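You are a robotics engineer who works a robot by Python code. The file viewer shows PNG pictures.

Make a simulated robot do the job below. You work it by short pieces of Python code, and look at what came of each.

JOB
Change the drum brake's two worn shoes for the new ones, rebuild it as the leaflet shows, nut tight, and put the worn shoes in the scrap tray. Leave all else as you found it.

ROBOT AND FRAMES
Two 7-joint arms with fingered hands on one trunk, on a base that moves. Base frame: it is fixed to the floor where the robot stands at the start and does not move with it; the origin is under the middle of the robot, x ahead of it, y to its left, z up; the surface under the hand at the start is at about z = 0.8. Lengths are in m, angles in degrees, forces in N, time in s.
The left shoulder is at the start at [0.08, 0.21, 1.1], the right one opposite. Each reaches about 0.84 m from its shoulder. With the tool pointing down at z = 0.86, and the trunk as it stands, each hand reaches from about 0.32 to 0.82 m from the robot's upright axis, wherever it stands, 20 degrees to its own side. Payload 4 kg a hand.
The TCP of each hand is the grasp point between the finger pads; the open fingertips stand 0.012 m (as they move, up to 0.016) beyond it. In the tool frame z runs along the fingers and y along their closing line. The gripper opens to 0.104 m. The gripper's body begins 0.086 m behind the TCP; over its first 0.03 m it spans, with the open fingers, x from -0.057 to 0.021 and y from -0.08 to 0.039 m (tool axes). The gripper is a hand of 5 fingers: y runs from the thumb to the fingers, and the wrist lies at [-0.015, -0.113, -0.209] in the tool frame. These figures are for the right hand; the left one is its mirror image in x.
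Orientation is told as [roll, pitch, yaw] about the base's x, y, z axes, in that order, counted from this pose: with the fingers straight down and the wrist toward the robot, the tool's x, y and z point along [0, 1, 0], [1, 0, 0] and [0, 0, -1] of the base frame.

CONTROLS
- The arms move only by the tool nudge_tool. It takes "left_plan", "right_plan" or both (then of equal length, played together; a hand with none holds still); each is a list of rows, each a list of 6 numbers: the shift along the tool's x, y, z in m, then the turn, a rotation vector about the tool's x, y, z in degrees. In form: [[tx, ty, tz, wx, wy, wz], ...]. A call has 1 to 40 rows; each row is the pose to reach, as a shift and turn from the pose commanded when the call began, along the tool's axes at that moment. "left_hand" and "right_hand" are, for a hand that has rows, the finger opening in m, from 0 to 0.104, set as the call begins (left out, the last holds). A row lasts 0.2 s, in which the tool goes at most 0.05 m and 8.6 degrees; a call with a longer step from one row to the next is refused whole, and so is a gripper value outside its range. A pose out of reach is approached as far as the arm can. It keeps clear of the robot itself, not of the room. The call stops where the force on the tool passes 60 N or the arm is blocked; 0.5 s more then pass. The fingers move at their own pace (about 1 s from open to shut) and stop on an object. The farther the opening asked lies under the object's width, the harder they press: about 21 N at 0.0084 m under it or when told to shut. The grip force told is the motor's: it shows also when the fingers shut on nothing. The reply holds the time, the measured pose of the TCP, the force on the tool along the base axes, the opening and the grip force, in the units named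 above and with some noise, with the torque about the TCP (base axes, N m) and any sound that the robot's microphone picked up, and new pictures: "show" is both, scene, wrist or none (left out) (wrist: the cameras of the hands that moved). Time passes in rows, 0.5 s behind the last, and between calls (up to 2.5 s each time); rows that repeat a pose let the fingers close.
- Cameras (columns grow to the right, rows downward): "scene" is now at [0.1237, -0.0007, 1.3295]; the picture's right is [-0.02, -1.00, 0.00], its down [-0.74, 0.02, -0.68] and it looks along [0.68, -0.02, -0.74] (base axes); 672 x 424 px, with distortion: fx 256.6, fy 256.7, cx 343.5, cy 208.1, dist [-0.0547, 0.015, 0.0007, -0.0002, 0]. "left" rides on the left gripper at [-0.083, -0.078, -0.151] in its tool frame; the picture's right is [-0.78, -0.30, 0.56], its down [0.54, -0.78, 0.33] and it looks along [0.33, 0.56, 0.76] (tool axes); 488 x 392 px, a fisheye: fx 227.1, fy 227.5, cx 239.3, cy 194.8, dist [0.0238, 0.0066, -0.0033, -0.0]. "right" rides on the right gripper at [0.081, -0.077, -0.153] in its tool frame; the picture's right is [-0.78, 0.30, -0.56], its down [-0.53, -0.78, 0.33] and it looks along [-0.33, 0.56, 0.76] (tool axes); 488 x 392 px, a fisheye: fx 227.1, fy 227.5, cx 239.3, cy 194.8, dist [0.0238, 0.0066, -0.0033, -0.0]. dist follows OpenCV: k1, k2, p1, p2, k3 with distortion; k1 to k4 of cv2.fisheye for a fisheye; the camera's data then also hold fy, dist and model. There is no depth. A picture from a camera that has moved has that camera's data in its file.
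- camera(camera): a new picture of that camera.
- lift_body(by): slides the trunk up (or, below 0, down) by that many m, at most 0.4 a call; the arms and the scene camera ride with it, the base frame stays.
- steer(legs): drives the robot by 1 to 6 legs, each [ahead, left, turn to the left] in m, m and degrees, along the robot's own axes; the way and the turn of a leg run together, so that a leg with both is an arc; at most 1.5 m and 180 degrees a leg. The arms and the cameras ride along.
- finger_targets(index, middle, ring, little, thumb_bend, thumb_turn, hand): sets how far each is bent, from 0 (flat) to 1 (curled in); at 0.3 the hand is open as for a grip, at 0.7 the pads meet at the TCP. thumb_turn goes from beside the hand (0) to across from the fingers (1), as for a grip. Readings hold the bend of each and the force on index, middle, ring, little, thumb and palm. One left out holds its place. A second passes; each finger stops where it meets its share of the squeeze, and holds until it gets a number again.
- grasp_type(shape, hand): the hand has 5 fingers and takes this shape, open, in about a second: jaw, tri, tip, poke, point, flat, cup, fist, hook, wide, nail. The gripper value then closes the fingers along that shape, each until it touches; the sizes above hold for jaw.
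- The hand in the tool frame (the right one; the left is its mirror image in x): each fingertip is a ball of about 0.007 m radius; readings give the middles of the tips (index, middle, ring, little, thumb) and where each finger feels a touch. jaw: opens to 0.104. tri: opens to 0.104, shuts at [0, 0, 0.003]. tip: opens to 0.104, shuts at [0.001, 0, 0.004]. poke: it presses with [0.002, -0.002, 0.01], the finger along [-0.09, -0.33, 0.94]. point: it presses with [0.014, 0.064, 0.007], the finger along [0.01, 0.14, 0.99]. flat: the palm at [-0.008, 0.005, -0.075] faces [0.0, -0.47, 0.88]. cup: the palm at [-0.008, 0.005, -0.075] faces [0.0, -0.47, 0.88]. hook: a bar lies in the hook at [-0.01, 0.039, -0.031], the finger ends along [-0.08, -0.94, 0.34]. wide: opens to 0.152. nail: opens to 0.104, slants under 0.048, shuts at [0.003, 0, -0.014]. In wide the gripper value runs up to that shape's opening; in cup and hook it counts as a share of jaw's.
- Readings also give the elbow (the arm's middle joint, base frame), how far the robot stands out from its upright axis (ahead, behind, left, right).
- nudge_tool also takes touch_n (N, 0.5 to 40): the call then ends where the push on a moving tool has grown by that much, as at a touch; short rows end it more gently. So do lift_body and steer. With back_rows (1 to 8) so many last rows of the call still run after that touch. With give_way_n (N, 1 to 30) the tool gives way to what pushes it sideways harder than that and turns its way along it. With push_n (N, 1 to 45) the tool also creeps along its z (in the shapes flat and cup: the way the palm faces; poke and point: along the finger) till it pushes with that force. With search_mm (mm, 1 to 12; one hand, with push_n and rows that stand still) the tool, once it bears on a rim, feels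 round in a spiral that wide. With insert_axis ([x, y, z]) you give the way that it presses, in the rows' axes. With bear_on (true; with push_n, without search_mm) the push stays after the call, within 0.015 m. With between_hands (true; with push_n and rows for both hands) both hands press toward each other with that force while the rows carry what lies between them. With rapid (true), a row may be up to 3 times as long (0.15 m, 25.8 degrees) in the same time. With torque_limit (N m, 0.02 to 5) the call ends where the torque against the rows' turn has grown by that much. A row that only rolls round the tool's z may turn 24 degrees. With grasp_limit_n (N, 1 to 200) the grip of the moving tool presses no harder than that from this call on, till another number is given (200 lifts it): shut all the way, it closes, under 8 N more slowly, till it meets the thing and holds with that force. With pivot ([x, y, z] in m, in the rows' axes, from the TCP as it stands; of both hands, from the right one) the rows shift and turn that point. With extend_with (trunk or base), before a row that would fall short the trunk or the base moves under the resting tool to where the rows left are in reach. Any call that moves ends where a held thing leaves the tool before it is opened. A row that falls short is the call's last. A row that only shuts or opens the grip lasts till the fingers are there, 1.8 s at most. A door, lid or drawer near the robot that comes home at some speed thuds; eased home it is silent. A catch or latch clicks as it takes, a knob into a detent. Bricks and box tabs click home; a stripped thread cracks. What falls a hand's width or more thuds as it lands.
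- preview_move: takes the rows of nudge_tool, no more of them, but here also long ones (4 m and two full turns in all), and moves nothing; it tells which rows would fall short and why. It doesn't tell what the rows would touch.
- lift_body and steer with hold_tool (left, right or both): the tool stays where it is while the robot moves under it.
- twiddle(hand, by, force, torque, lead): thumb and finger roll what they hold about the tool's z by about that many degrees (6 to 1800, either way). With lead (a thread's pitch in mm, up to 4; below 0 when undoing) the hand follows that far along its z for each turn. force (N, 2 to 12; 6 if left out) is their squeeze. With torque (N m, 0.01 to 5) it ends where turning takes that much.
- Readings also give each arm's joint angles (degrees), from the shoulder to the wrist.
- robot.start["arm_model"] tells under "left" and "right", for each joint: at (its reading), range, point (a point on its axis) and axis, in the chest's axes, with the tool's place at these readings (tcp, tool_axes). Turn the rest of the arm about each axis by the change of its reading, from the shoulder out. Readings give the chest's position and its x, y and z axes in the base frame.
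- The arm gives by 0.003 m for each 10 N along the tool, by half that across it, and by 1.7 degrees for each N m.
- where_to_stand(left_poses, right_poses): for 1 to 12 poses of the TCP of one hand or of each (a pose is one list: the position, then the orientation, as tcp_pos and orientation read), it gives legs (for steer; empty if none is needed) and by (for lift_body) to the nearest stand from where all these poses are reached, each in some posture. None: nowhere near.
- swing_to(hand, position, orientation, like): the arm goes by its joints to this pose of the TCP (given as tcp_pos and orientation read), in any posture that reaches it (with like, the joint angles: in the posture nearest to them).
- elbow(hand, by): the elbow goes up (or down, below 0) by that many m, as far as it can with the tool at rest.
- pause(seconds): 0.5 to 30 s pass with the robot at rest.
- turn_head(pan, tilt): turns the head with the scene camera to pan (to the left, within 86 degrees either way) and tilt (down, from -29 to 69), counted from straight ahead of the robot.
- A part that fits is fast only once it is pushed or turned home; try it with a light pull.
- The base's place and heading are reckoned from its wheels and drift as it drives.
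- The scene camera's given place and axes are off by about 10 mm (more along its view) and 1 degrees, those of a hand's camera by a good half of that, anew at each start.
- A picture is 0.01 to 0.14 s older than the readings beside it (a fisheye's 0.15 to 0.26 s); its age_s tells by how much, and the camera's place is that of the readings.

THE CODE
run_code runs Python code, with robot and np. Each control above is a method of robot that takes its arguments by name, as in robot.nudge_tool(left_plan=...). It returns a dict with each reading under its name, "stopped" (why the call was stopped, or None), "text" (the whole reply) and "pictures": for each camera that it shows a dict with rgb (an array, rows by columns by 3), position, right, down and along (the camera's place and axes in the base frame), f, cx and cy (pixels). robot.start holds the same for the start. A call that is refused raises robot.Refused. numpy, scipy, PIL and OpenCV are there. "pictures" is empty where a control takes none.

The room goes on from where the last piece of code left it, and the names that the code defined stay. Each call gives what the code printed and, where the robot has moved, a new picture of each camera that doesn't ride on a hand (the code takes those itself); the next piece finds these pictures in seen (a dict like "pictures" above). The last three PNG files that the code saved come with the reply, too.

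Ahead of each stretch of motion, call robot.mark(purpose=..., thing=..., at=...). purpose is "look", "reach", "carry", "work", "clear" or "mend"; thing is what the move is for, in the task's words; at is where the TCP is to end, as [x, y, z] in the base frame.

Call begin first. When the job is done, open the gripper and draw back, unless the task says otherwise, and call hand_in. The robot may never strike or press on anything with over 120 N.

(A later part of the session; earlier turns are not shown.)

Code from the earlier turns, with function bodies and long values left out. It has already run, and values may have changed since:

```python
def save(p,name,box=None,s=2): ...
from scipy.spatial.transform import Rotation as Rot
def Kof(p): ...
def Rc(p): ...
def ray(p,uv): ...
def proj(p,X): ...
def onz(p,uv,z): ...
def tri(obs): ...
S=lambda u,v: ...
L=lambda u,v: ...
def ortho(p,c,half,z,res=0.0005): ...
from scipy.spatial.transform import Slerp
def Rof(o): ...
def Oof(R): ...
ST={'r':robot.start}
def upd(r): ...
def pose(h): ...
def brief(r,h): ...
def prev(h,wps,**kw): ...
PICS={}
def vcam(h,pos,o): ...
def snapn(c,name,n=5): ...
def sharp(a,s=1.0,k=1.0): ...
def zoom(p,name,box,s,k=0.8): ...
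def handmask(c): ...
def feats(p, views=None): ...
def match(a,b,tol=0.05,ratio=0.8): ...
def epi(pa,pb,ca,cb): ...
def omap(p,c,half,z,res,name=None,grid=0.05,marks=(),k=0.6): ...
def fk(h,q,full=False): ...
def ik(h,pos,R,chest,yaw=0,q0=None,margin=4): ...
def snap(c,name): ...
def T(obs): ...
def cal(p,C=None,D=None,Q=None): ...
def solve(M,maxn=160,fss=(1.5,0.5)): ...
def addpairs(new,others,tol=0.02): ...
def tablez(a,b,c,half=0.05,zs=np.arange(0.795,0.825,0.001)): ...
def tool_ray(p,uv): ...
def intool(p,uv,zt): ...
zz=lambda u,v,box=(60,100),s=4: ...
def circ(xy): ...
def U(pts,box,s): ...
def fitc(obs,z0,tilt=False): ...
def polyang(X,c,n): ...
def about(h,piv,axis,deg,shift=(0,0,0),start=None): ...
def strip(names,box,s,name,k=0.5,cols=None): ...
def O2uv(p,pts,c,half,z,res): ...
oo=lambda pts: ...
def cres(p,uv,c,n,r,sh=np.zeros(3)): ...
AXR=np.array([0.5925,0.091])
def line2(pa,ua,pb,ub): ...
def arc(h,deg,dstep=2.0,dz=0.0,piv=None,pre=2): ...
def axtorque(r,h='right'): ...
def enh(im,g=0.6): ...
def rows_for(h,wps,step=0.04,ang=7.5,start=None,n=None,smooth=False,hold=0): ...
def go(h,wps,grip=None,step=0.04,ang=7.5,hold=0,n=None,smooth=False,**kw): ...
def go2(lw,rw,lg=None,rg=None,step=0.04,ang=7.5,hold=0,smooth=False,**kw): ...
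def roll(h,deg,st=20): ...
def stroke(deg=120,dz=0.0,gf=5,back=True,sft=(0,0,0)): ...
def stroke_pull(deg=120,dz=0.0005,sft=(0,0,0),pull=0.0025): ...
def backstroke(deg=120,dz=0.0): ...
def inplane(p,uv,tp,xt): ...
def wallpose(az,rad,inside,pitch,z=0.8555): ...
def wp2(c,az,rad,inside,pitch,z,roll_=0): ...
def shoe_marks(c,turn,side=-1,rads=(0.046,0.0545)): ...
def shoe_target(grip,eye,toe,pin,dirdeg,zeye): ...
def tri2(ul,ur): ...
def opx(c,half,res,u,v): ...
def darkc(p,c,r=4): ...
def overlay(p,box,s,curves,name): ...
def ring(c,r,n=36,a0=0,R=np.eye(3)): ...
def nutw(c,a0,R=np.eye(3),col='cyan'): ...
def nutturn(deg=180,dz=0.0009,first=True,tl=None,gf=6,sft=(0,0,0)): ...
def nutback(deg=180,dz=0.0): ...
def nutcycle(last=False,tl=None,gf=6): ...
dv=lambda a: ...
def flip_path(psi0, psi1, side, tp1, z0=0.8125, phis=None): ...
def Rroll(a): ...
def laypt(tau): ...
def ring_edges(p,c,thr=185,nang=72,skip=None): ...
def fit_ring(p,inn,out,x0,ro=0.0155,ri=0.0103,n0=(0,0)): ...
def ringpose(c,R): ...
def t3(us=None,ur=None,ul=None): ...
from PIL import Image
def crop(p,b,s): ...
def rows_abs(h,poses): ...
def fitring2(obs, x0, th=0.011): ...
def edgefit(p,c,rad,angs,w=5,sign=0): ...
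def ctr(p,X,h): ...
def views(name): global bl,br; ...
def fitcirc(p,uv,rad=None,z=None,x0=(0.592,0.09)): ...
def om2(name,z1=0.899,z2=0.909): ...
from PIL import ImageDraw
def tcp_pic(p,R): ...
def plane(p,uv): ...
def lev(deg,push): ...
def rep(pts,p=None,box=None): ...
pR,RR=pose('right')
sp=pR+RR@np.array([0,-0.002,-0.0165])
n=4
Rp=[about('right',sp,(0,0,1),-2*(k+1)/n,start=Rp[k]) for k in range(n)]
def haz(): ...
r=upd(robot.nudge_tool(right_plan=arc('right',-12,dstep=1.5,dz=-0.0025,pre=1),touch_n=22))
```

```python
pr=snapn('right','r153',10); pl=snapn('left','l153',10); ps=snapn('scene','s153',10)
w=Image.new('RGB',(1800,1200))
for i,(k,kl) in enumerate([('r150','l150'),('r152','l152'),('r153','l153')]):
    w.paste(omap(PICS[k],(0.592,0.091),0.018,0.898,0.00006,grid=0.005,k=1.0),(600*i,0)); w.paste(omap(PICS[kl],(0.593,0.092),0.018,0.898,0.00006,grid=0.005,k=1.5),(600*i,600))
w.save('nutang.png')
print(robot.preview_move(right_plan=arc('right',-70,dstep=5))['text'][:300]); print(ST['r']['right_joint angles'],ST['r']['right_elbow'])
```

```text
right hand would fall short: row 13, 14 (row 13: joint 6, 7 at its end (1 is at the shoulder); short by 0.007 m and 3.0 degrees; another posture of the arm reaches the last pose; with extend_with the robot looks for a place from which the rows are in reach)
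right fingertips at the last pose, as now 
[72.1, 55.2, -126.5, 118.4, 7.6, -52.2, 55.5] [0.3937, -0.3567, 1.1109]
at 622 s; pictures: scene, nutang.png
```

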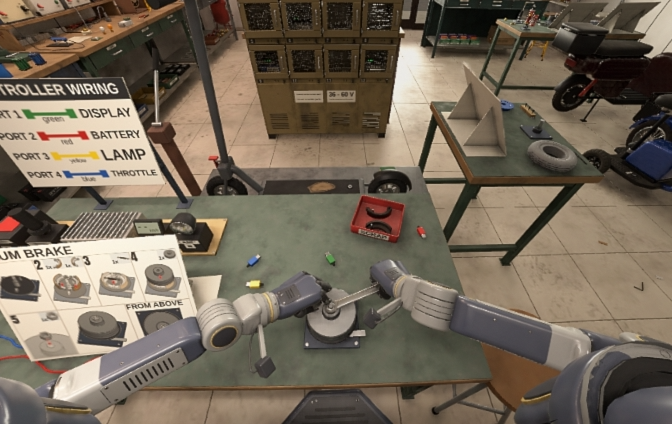

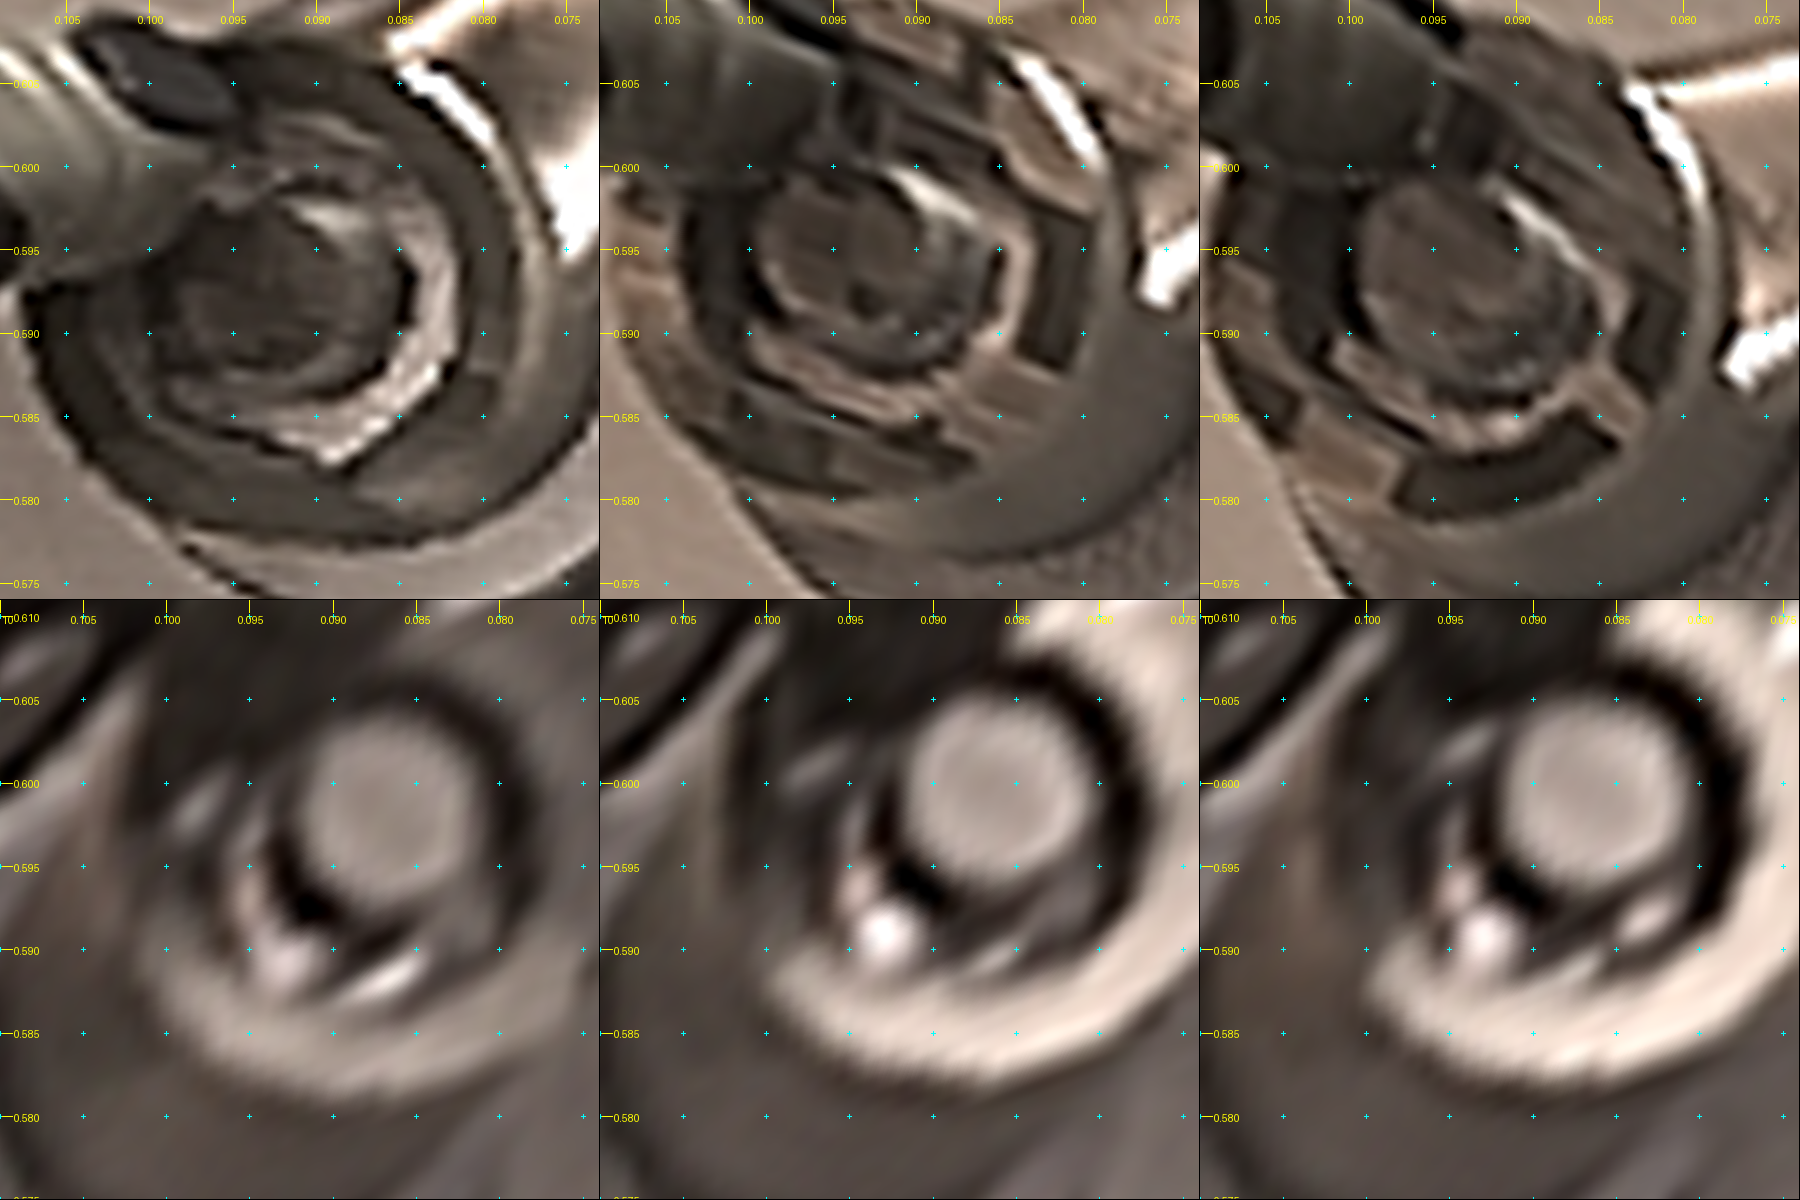

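```python
robot.mark(purpose='work',thing='nut',at=[0.565,-0.04,0.876])
r=upd(robot.nudge_tool(right_plan=arc('right',-30,dstep=2.0,dz=-0.0025,pre=1),touch_n=18)); brief(r,'right'); brief(r,'left'); print(r.get('right_touch'),r['right_bend'],'T',axtorque(r),'az',haz())
ps=snapn('scene','s154',3); pr=snapn('right','r154',4); pl=snapn('left','l154',3)
views('v154')
```

```text
right t 625.3 stop: None | p [0.5756, -0.0371, 0.875] o [-0.7, -5.1, -8.2] F [6.5, 3.2, -5.2] M [-0.01, 0.17, 0.59] gap 0.0 gf 21.7 ff [5.8, 0.0, 0.1, 13.1, 11.8, 0.0]
    right joints allow a turn about the tool's z of: [50.0, -90.0]
left t 625.3 stop: None | p [0.6044, 0.1021, 0.9071] o [-0.1, -29.4, -60.2] F [1.2, -3.8, 14.0] M [-0.12, 0.01, -0.01] gap 0.0 gf 0.0 ff [13.3, 0.1, 0.1, 0.0, 0.0, 0.1]
    right joints allow a turn about the tool's z of: [50.0, -90.0]
[[0.0064, 0.0082, -0.0211], None, None, [-0.0466, 0.0103, -0.0221], [0.0001, -0.0116, -0.0226]] [0.71, 0.73, 0.71, 0.69, 0.68, 1.0] T 1.37 az -98.8
at 625 s; pictures: scene, v154_z.png, v154_w.png
```

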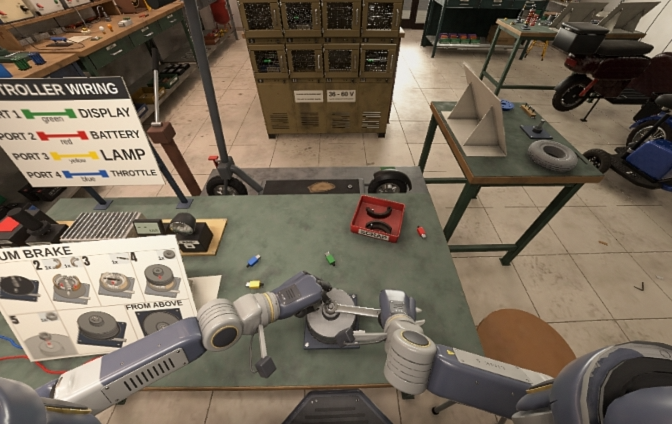

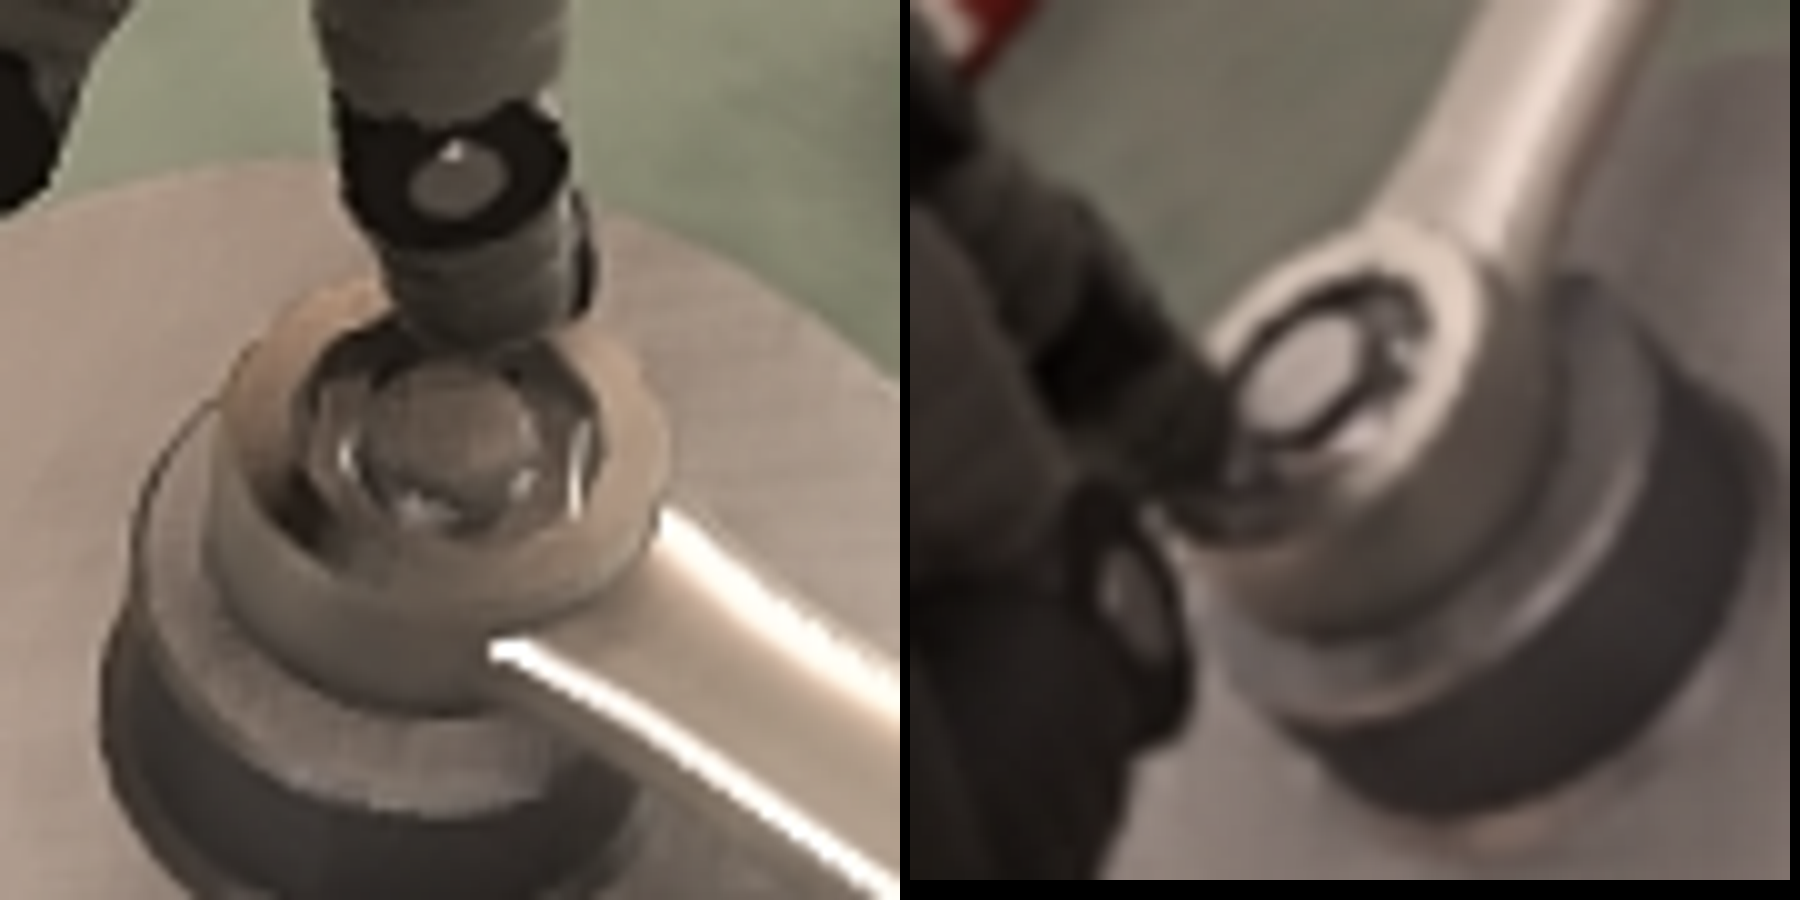

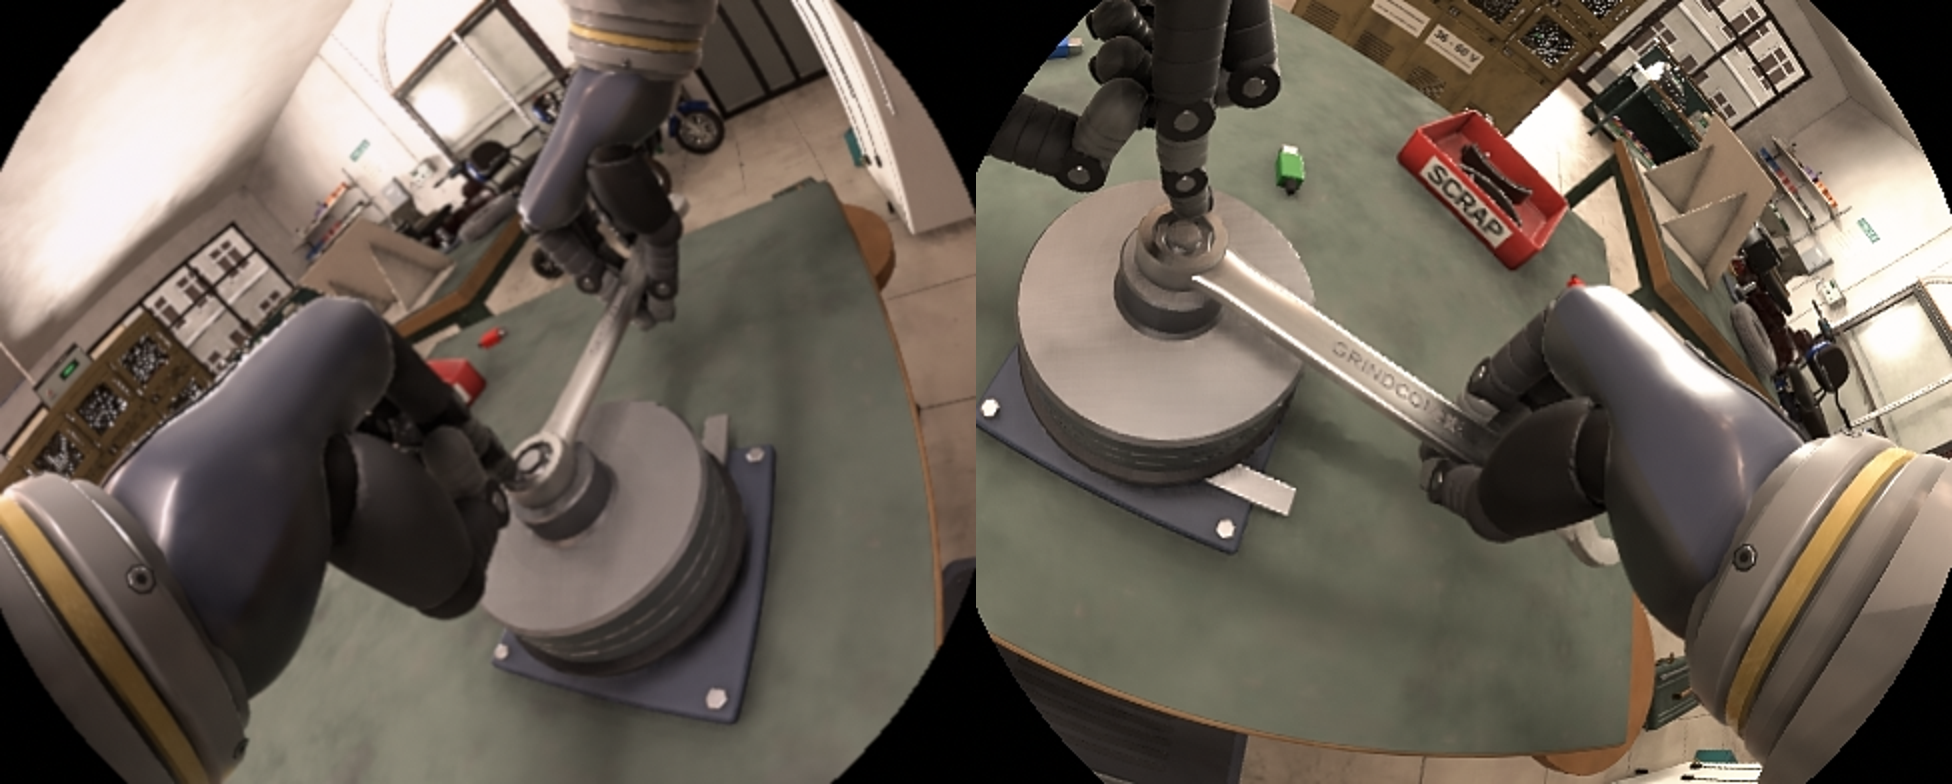

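```python
robot.mark(purpose='work',thing='nut',at=[0.53,-0.022,0.875])
print(robot.preview_move(right_plan=arc('right',-50,dstep=5))['text'][:300]); print(ST['r']['right_joint angles'],ST['r']['right_elbow'])
r=upd(robot.nudge_tool(right_plan=arc('right',-18,dstep=2.0),touch_n=22)); brief(r,'right'); brief(r,'left'); print(r.get('right_touch'),r['right_bend'],'T',axtorque(r),'az',haz(),r['right_joint angles'])
ps=snapn('scene','s155',3); pr=snapn('right','r155',4); pl=snapn('left','l155',3)
views('v155')
```

```text
right hand would fall short: row 7, 8, 9, 10 (row 7: joint 6, 7 at its end (1 is at the shoulder); short by 0.005 m and 2.0 degrees; another posture of the arm reaches the last pose; with extend_with the robot looks for a place from which the rows are in reach)
right fingertips at the last pose, as 
[80.6, 39.8, -145.2, 125.2, -20.3, -84.2, 81.5] [0.3537, -0.317, 1.0514]
right t 627.5 stop: None | p [0.5376, -0.0261, 0.8741] o [-0.6, -4.9, -26.5] F [12.4, 2.0, -4.7] M [-0.02, 0.29, 0.66] gap 0.0 gf 20.7 ff [8.4, 0.1, 0.0, 15.5, 13.3, 0.0]
    right joints allow a turn about the tool's z of: [10.0, -20.0]
left t 627.5 stop: None | p [0.6046, 0.1019, 0.9072] o [-0.2, -29.3, -60.2] F [0.5, -3.0, 14.4] M [-0.11, -0.05, -0.01] gap 0.0 gf 0.1 ff [13.8, 0.0, 0.2, 0.1, 0.0, 0.1]
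    right joints allow a turn about the tool's z of: [10.0, -20.0]
[[0.0073, 0.0078, -0.0224], None, None, [-0.0457, 0.0103, -0.0221], [0.0008, -0.0126, -0.0238]] [0.71, 0.73, 0.71, 0.68, 0.68, 1.0] T 2.0 az -116.4 [71.1, 30.0, -147.3, 122.4, -25.9, -107.0, 99.0]
at 628 s; pictures: scene, v155_z.png, v155_w.png
```

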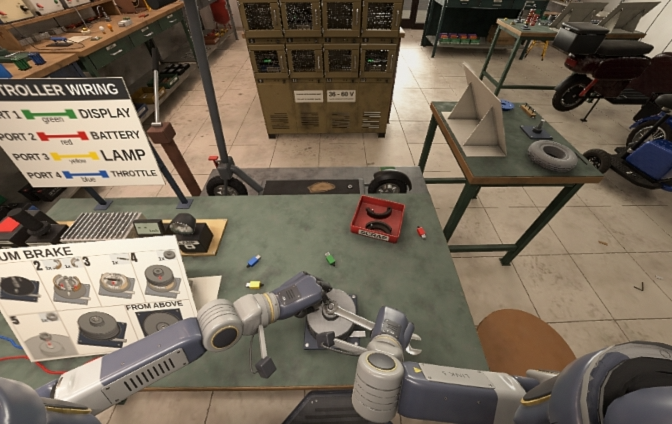

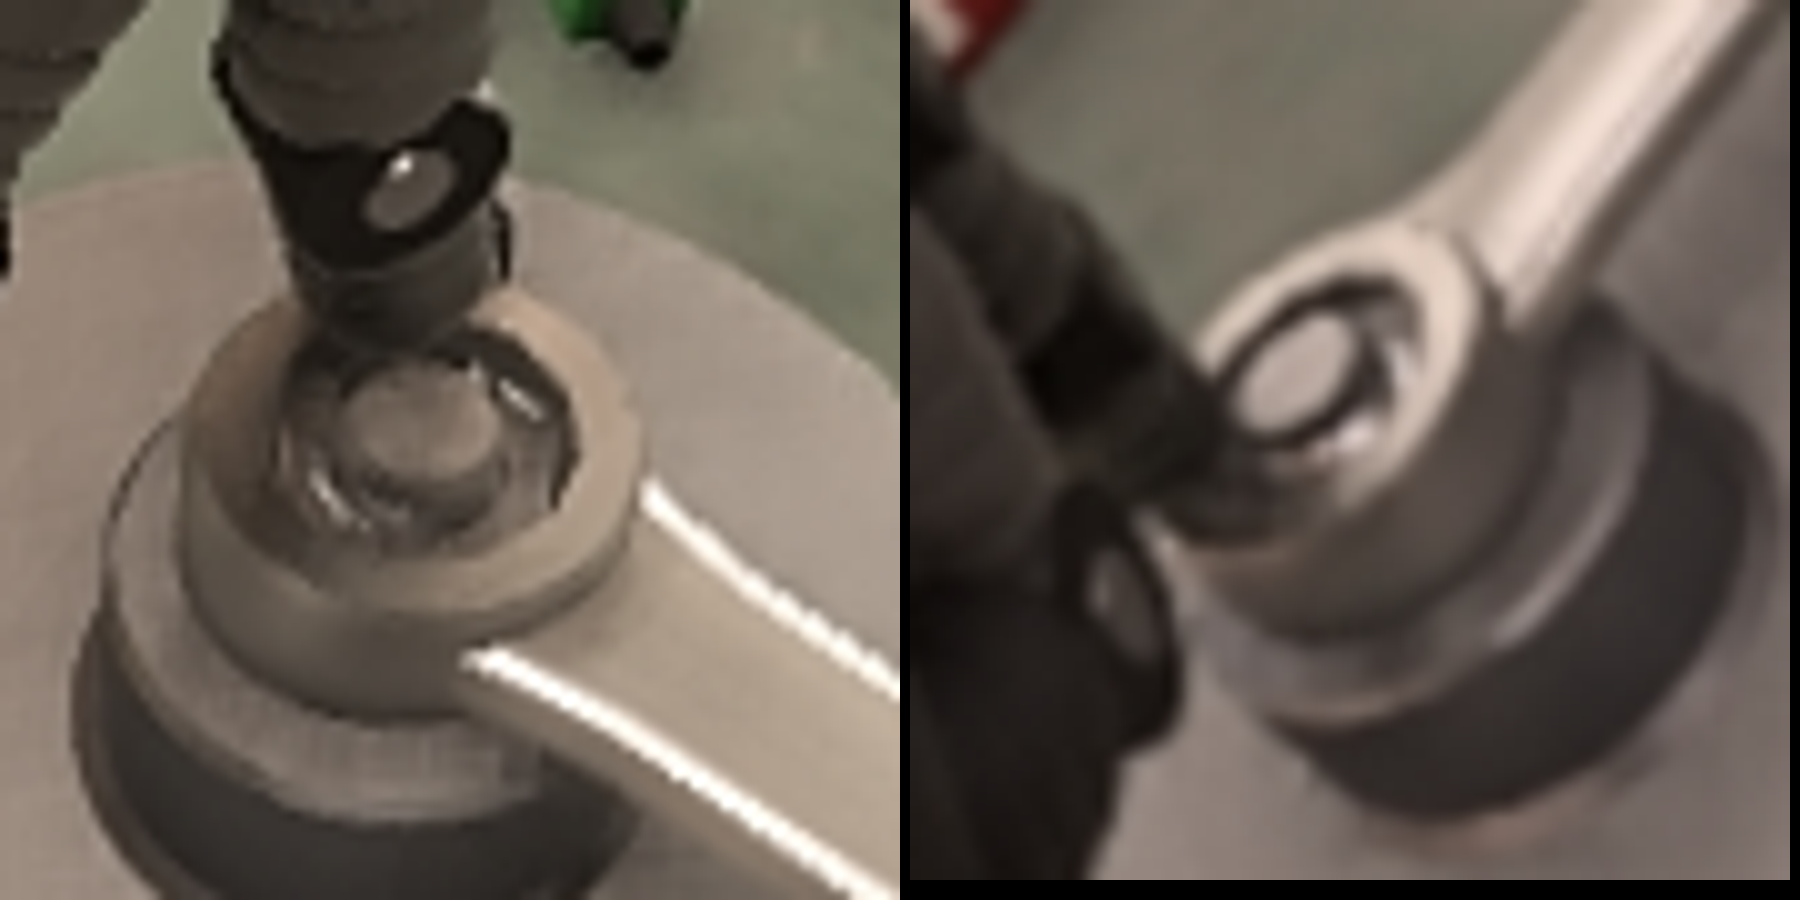

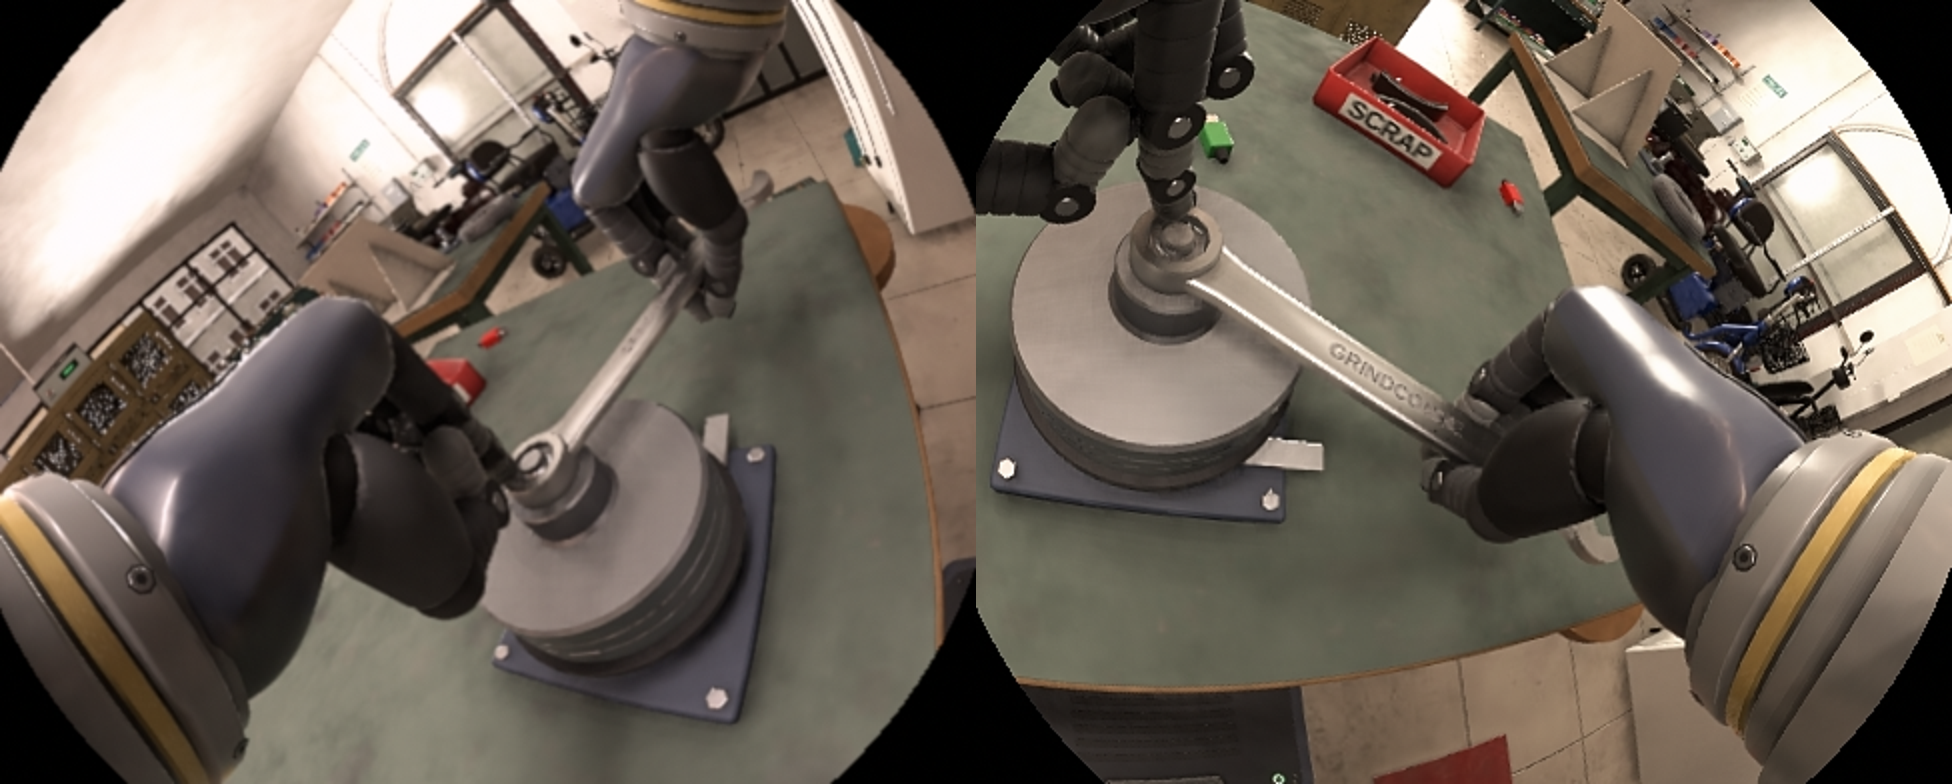

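```python
p=PICS['leaf1']; print(p['cam'],p['rgb'].shape); save(p,'leafA.png',None,3)
zoom(PICS['scene3'],'leafB.png',(0,225,215,370),7)
w=Image.new('RGB',(2000,1000))
for i,k in enumerate([25,26,27,28,29,31,33,35]):
    im=omap(PICS['right%d'%k],(0.62,0.07),0.06,0.897,0.00024,grid=0.02,k=0.8); ImageDraw.Draw(im).text((450,470),str(k),fill='red'); w.paste(im,(500*(i%4),500*(i//4)))
w.save('first2.png')
```

```text
left (392, 488, 3)
at 628 s; pictures: leafA.png, leafB.png, first2.png
```

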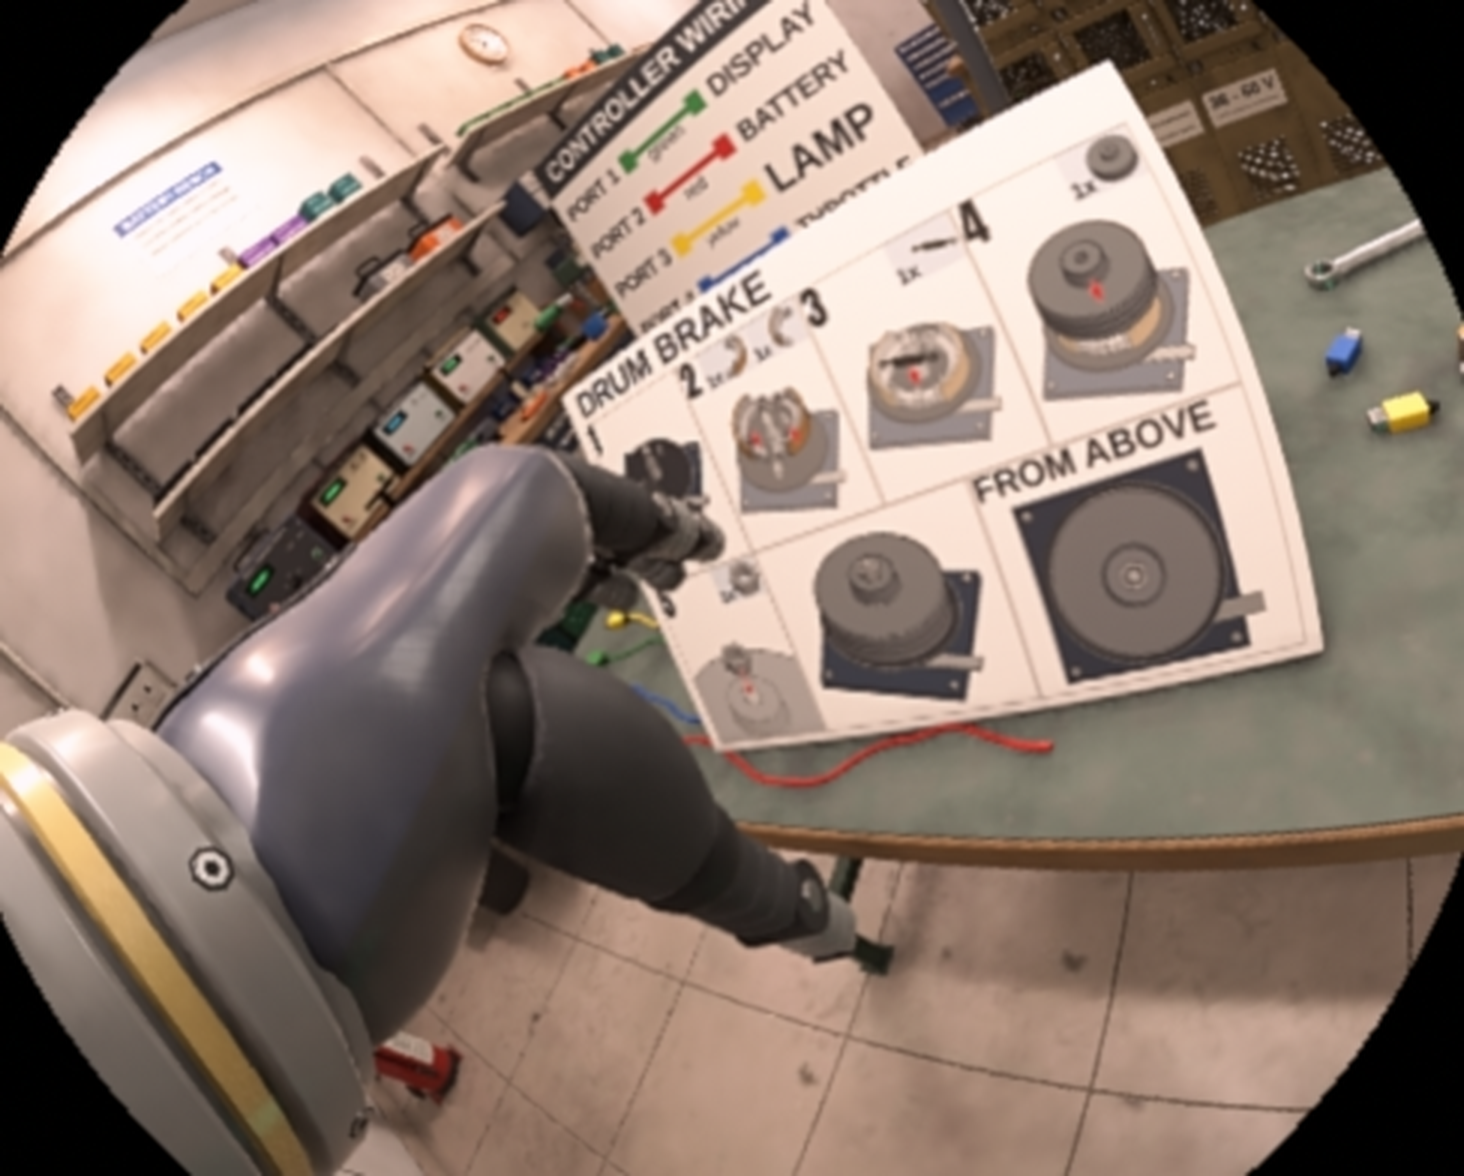

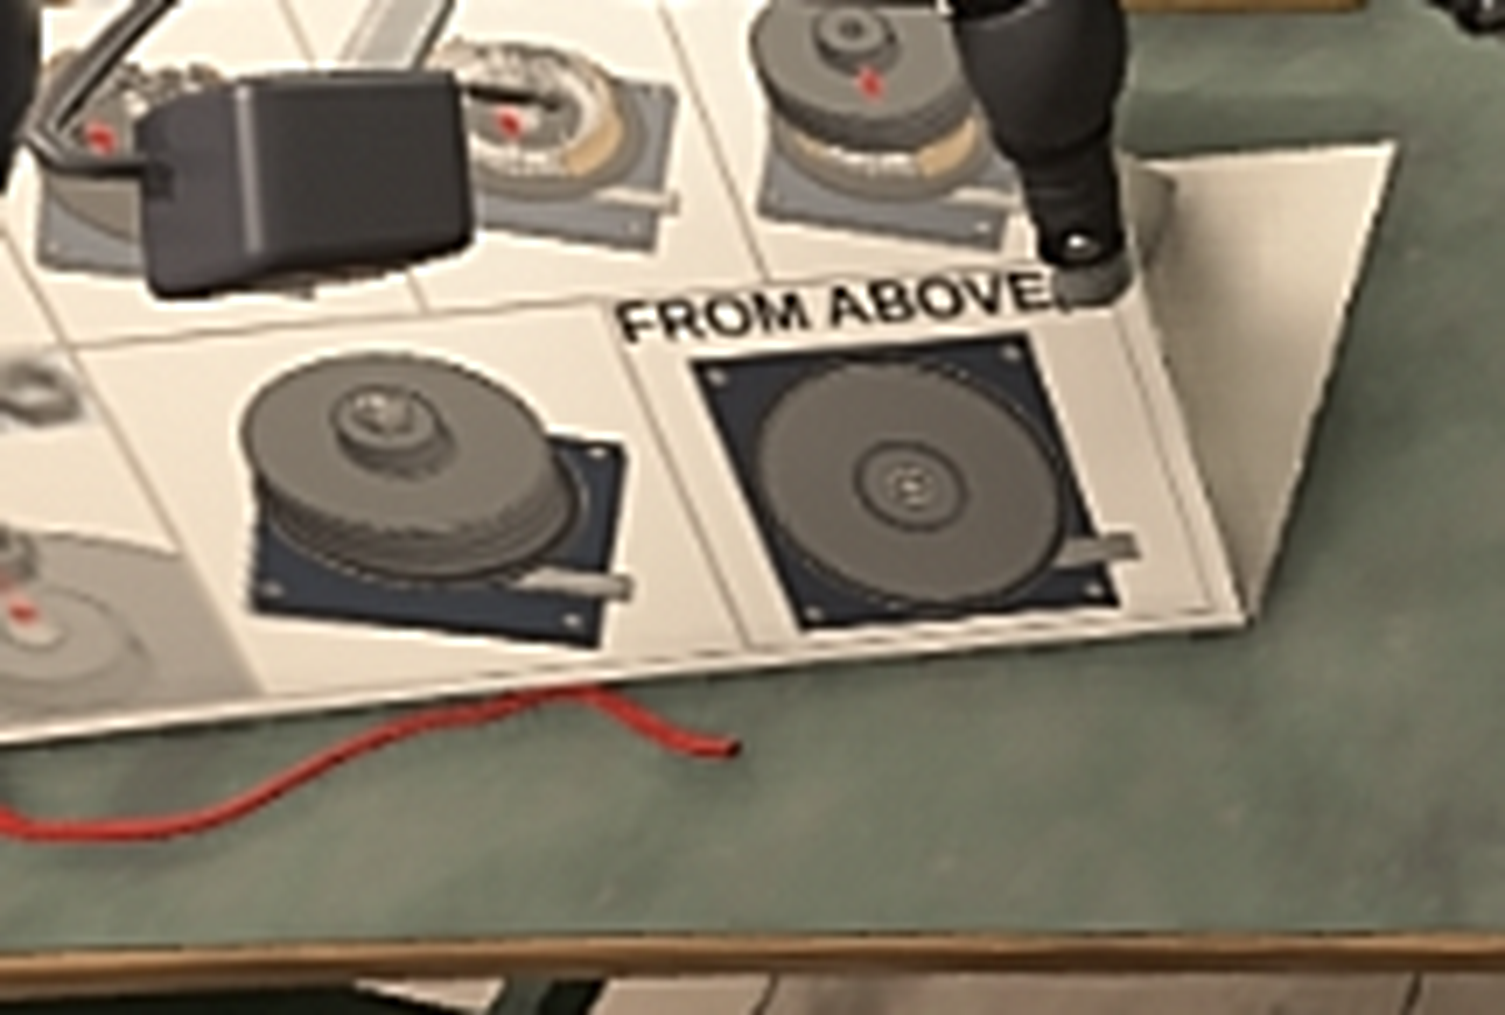

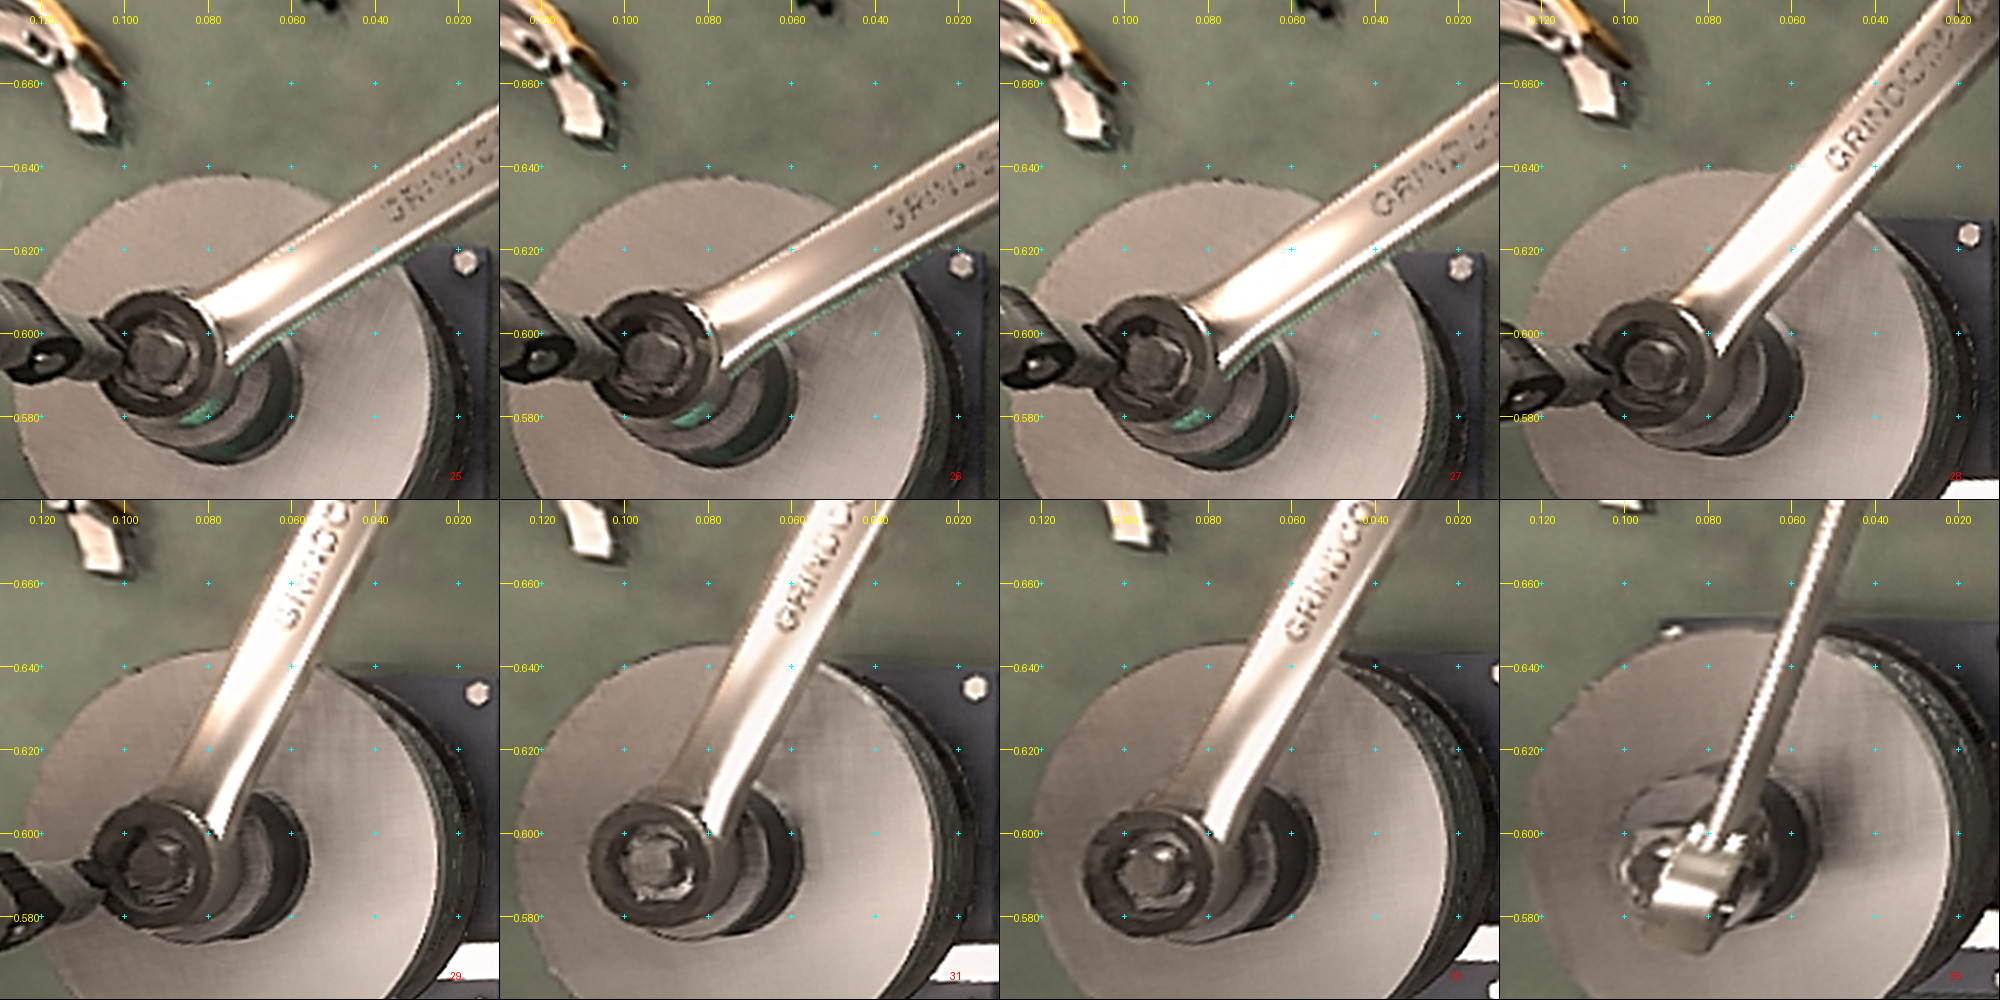

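```python
ch=np.array(ST['r']['chest position']); qR=ST['r']['right_joint angles']; qL=ST['r']['left_joint angles']
PT=np.array([0.014,0.064,0.007])
def path_ik(h,wps,q,chest=ch,n=8,start=None):
    p0,Ra=start or pose(h); out=[]
    for p1,R1 in wps:
        R1=R1 if np.ndim(R1)==2 else Rof(R1); sl=Slerp([0,1],Rot.from_matrix([Ra,R1])); worst=0
        for k in range(1,n+1):
            q,e,el=ik(h,p0+(np.array(p1)-p0)*k/n,sl(k/n).as_matrix(),chest,q0=q,margin=1); worst=max(worst,e)
        print(np.round(p1,3),np.round(Oof(R1)),np.round(q),round(worst,4),np.round(el,2)); p0,Ra=np.array(p1),R1
    return q
for yaw in (115,130):
    Rq=Rof((0,-10,yaw)); tip=np.array([0.605,0.090,0.901]); P=tip-Rq@PT
    wps=[([0.55,-0.04,0.95],(0,-5,-15)),([0.62,-0.03,0.97],(0,-8,55)),(P+[0.01,-0.012,0.04],Rq),(P,Rq)]
    print(yaw); rr=prev('right',wps)
print('left')
def hpose(az,rad,z,pitch=0): return (np.r_[np.array([0.595,0.0912])+rad*dv(az),z],Rof((0,pitch,az+90)))
wps=[([0.58,0.12,0.97],(0,-20,-55)),hpose(-116,0.165,0.95,-5),hpose(-116,0.165,0.875,-5)]+[hpose(a,0.165,0.875,-5) for a in (-135,-155,-175)]
rr=prev('left',wps); path_ik('left',wps,qL)
wps=[([0.55,0.10,0.97],(0,-20,-65)),hpose(-170,0.10,0.88),hpose(-170,0.10,0.95),([0.75,0.2,0.95],(0,0,-20)),([0.92,0.205,0.86],(0,0,16)),([0.92,0.205,0.792],(0,0,16))]
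rr=prev('left',wps); path_ik('left',wps,qL)
```

```text
115
every row is in reach
right fingertips at the last pose, as now bent (base frame): [[0.638, 0.036, 0.894], [0.654, 0.038, 0.896], [0.666, 0.052, 0.9], [0.68, 0.059, 0.91], [0.646, 0.029, 0.895]]
130
every row is in reach
right fingertips at the last pose, as now bent (base frame): [[0.65, 0.047, 0.894], [0.665, 0.052, 0.896], [0.673, 0.069, 0.9], [0.685, 0.079, 0.91], [0.66, 0.042, 0.895]]
left
left hand would fall short: row 6, 7, 8, 9, 10, 11, 12, 13, 14, 15 (row 6: the arm would meet the other arm; short by 0.03 m and 5.0 degrees; another posture of the arm reaches the last pose; with extend_with the robot looks for a place from which the rows are in reach)
left fingertips at the last pose, as now bent (base frame): [[0.428, 0.076, 0.865], [0.438, 0.088, 0.916], [0.454, 0.093, 0.923], [0.466, 0.095, 0.93], [0.423, 0.085, 0.91]]
[0.58 0.12 0.97] [  0. -20. -55.] [  90.   40. -126.  130.   37.  -45.   -6.] 0.0 [0.31 0.51 1.05]
[ 0.523 -0.057  0.95 ] [ -0.  -5. -26.] [  76.  -17. -146.  107.  -36.  -86.   33.] 0.0002 [0.3  0.24 0.98]
[ 0.523 -0.057  0.875] [ -0.  -5. -26.] [  74.   -9. -145.   99.  -34.  -75.   44.] 0.0002 [0.31 0.28 0.97]
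[ 0.478 -0.025  0.875] [  0.  -5. -45.] [  69.    7. -146.  111.  -19.  -70.   34.] 0.0002 [0.34 0.36 0.98]
[0.445 0.021 0.875] [  0.  -5. -65.] [  67.   25. -146.  120.   -1.  -59.   22.] 0.0 [0.38 0.44 1.01]
[0.431 0.077 0.875] [  0.  -5. -85.] [  61.   46. -141.  125.   25.  -44.    4.] 0.0 [0.43 0.51 1.08]
every row is in reach
left fingertips at the last pose, as now bent (base frame): [[0.922, 0.208, 0.782], [0.913, 0.216, 0.833], [0.905, 0.23, 0.842], [0.901, 0.242, 0.849], [0.918, 0.202, 0.827]]
[0.55 0.1  0.97] [  0. -20. -65.] [  82.   45. -125.  130.   44.  -41.   -9.] 0.0 [0.35 0.53 1.07]
[0.497 0.074 0.88 ] [  0.   0. -80.] [  60.   35. -122.  119.   36.  -61.  -10.] 0.0 [0.41 0.47 1.03]
[0.497 0.074 0.95 ] [  0.   0. -80.] [  51.   34. -105.  128.   40.  -76.   -7.] 0.0 [0.42 0.45 1.03]
[0.75 0.2  0.95] [  0.   0. -20.] [ 43.  39. -73. 103.  27. -76.  21.] 0.0 [0.45 0.45 1.04]
[0.92  0.205 0.86 ] [ 0.  0. 16.] [  9.  53. -59.  49.  13. -61.  57.] 0.0 [0.56 0.36 1.08]
[0.92  0.205 0.792] [ 0.  0. 16.] [  4.  51. -60.  35.  11. -49.  60.] 0.0002 [0.56 0.34 1.08]
at 628 s; pictures: scene
```

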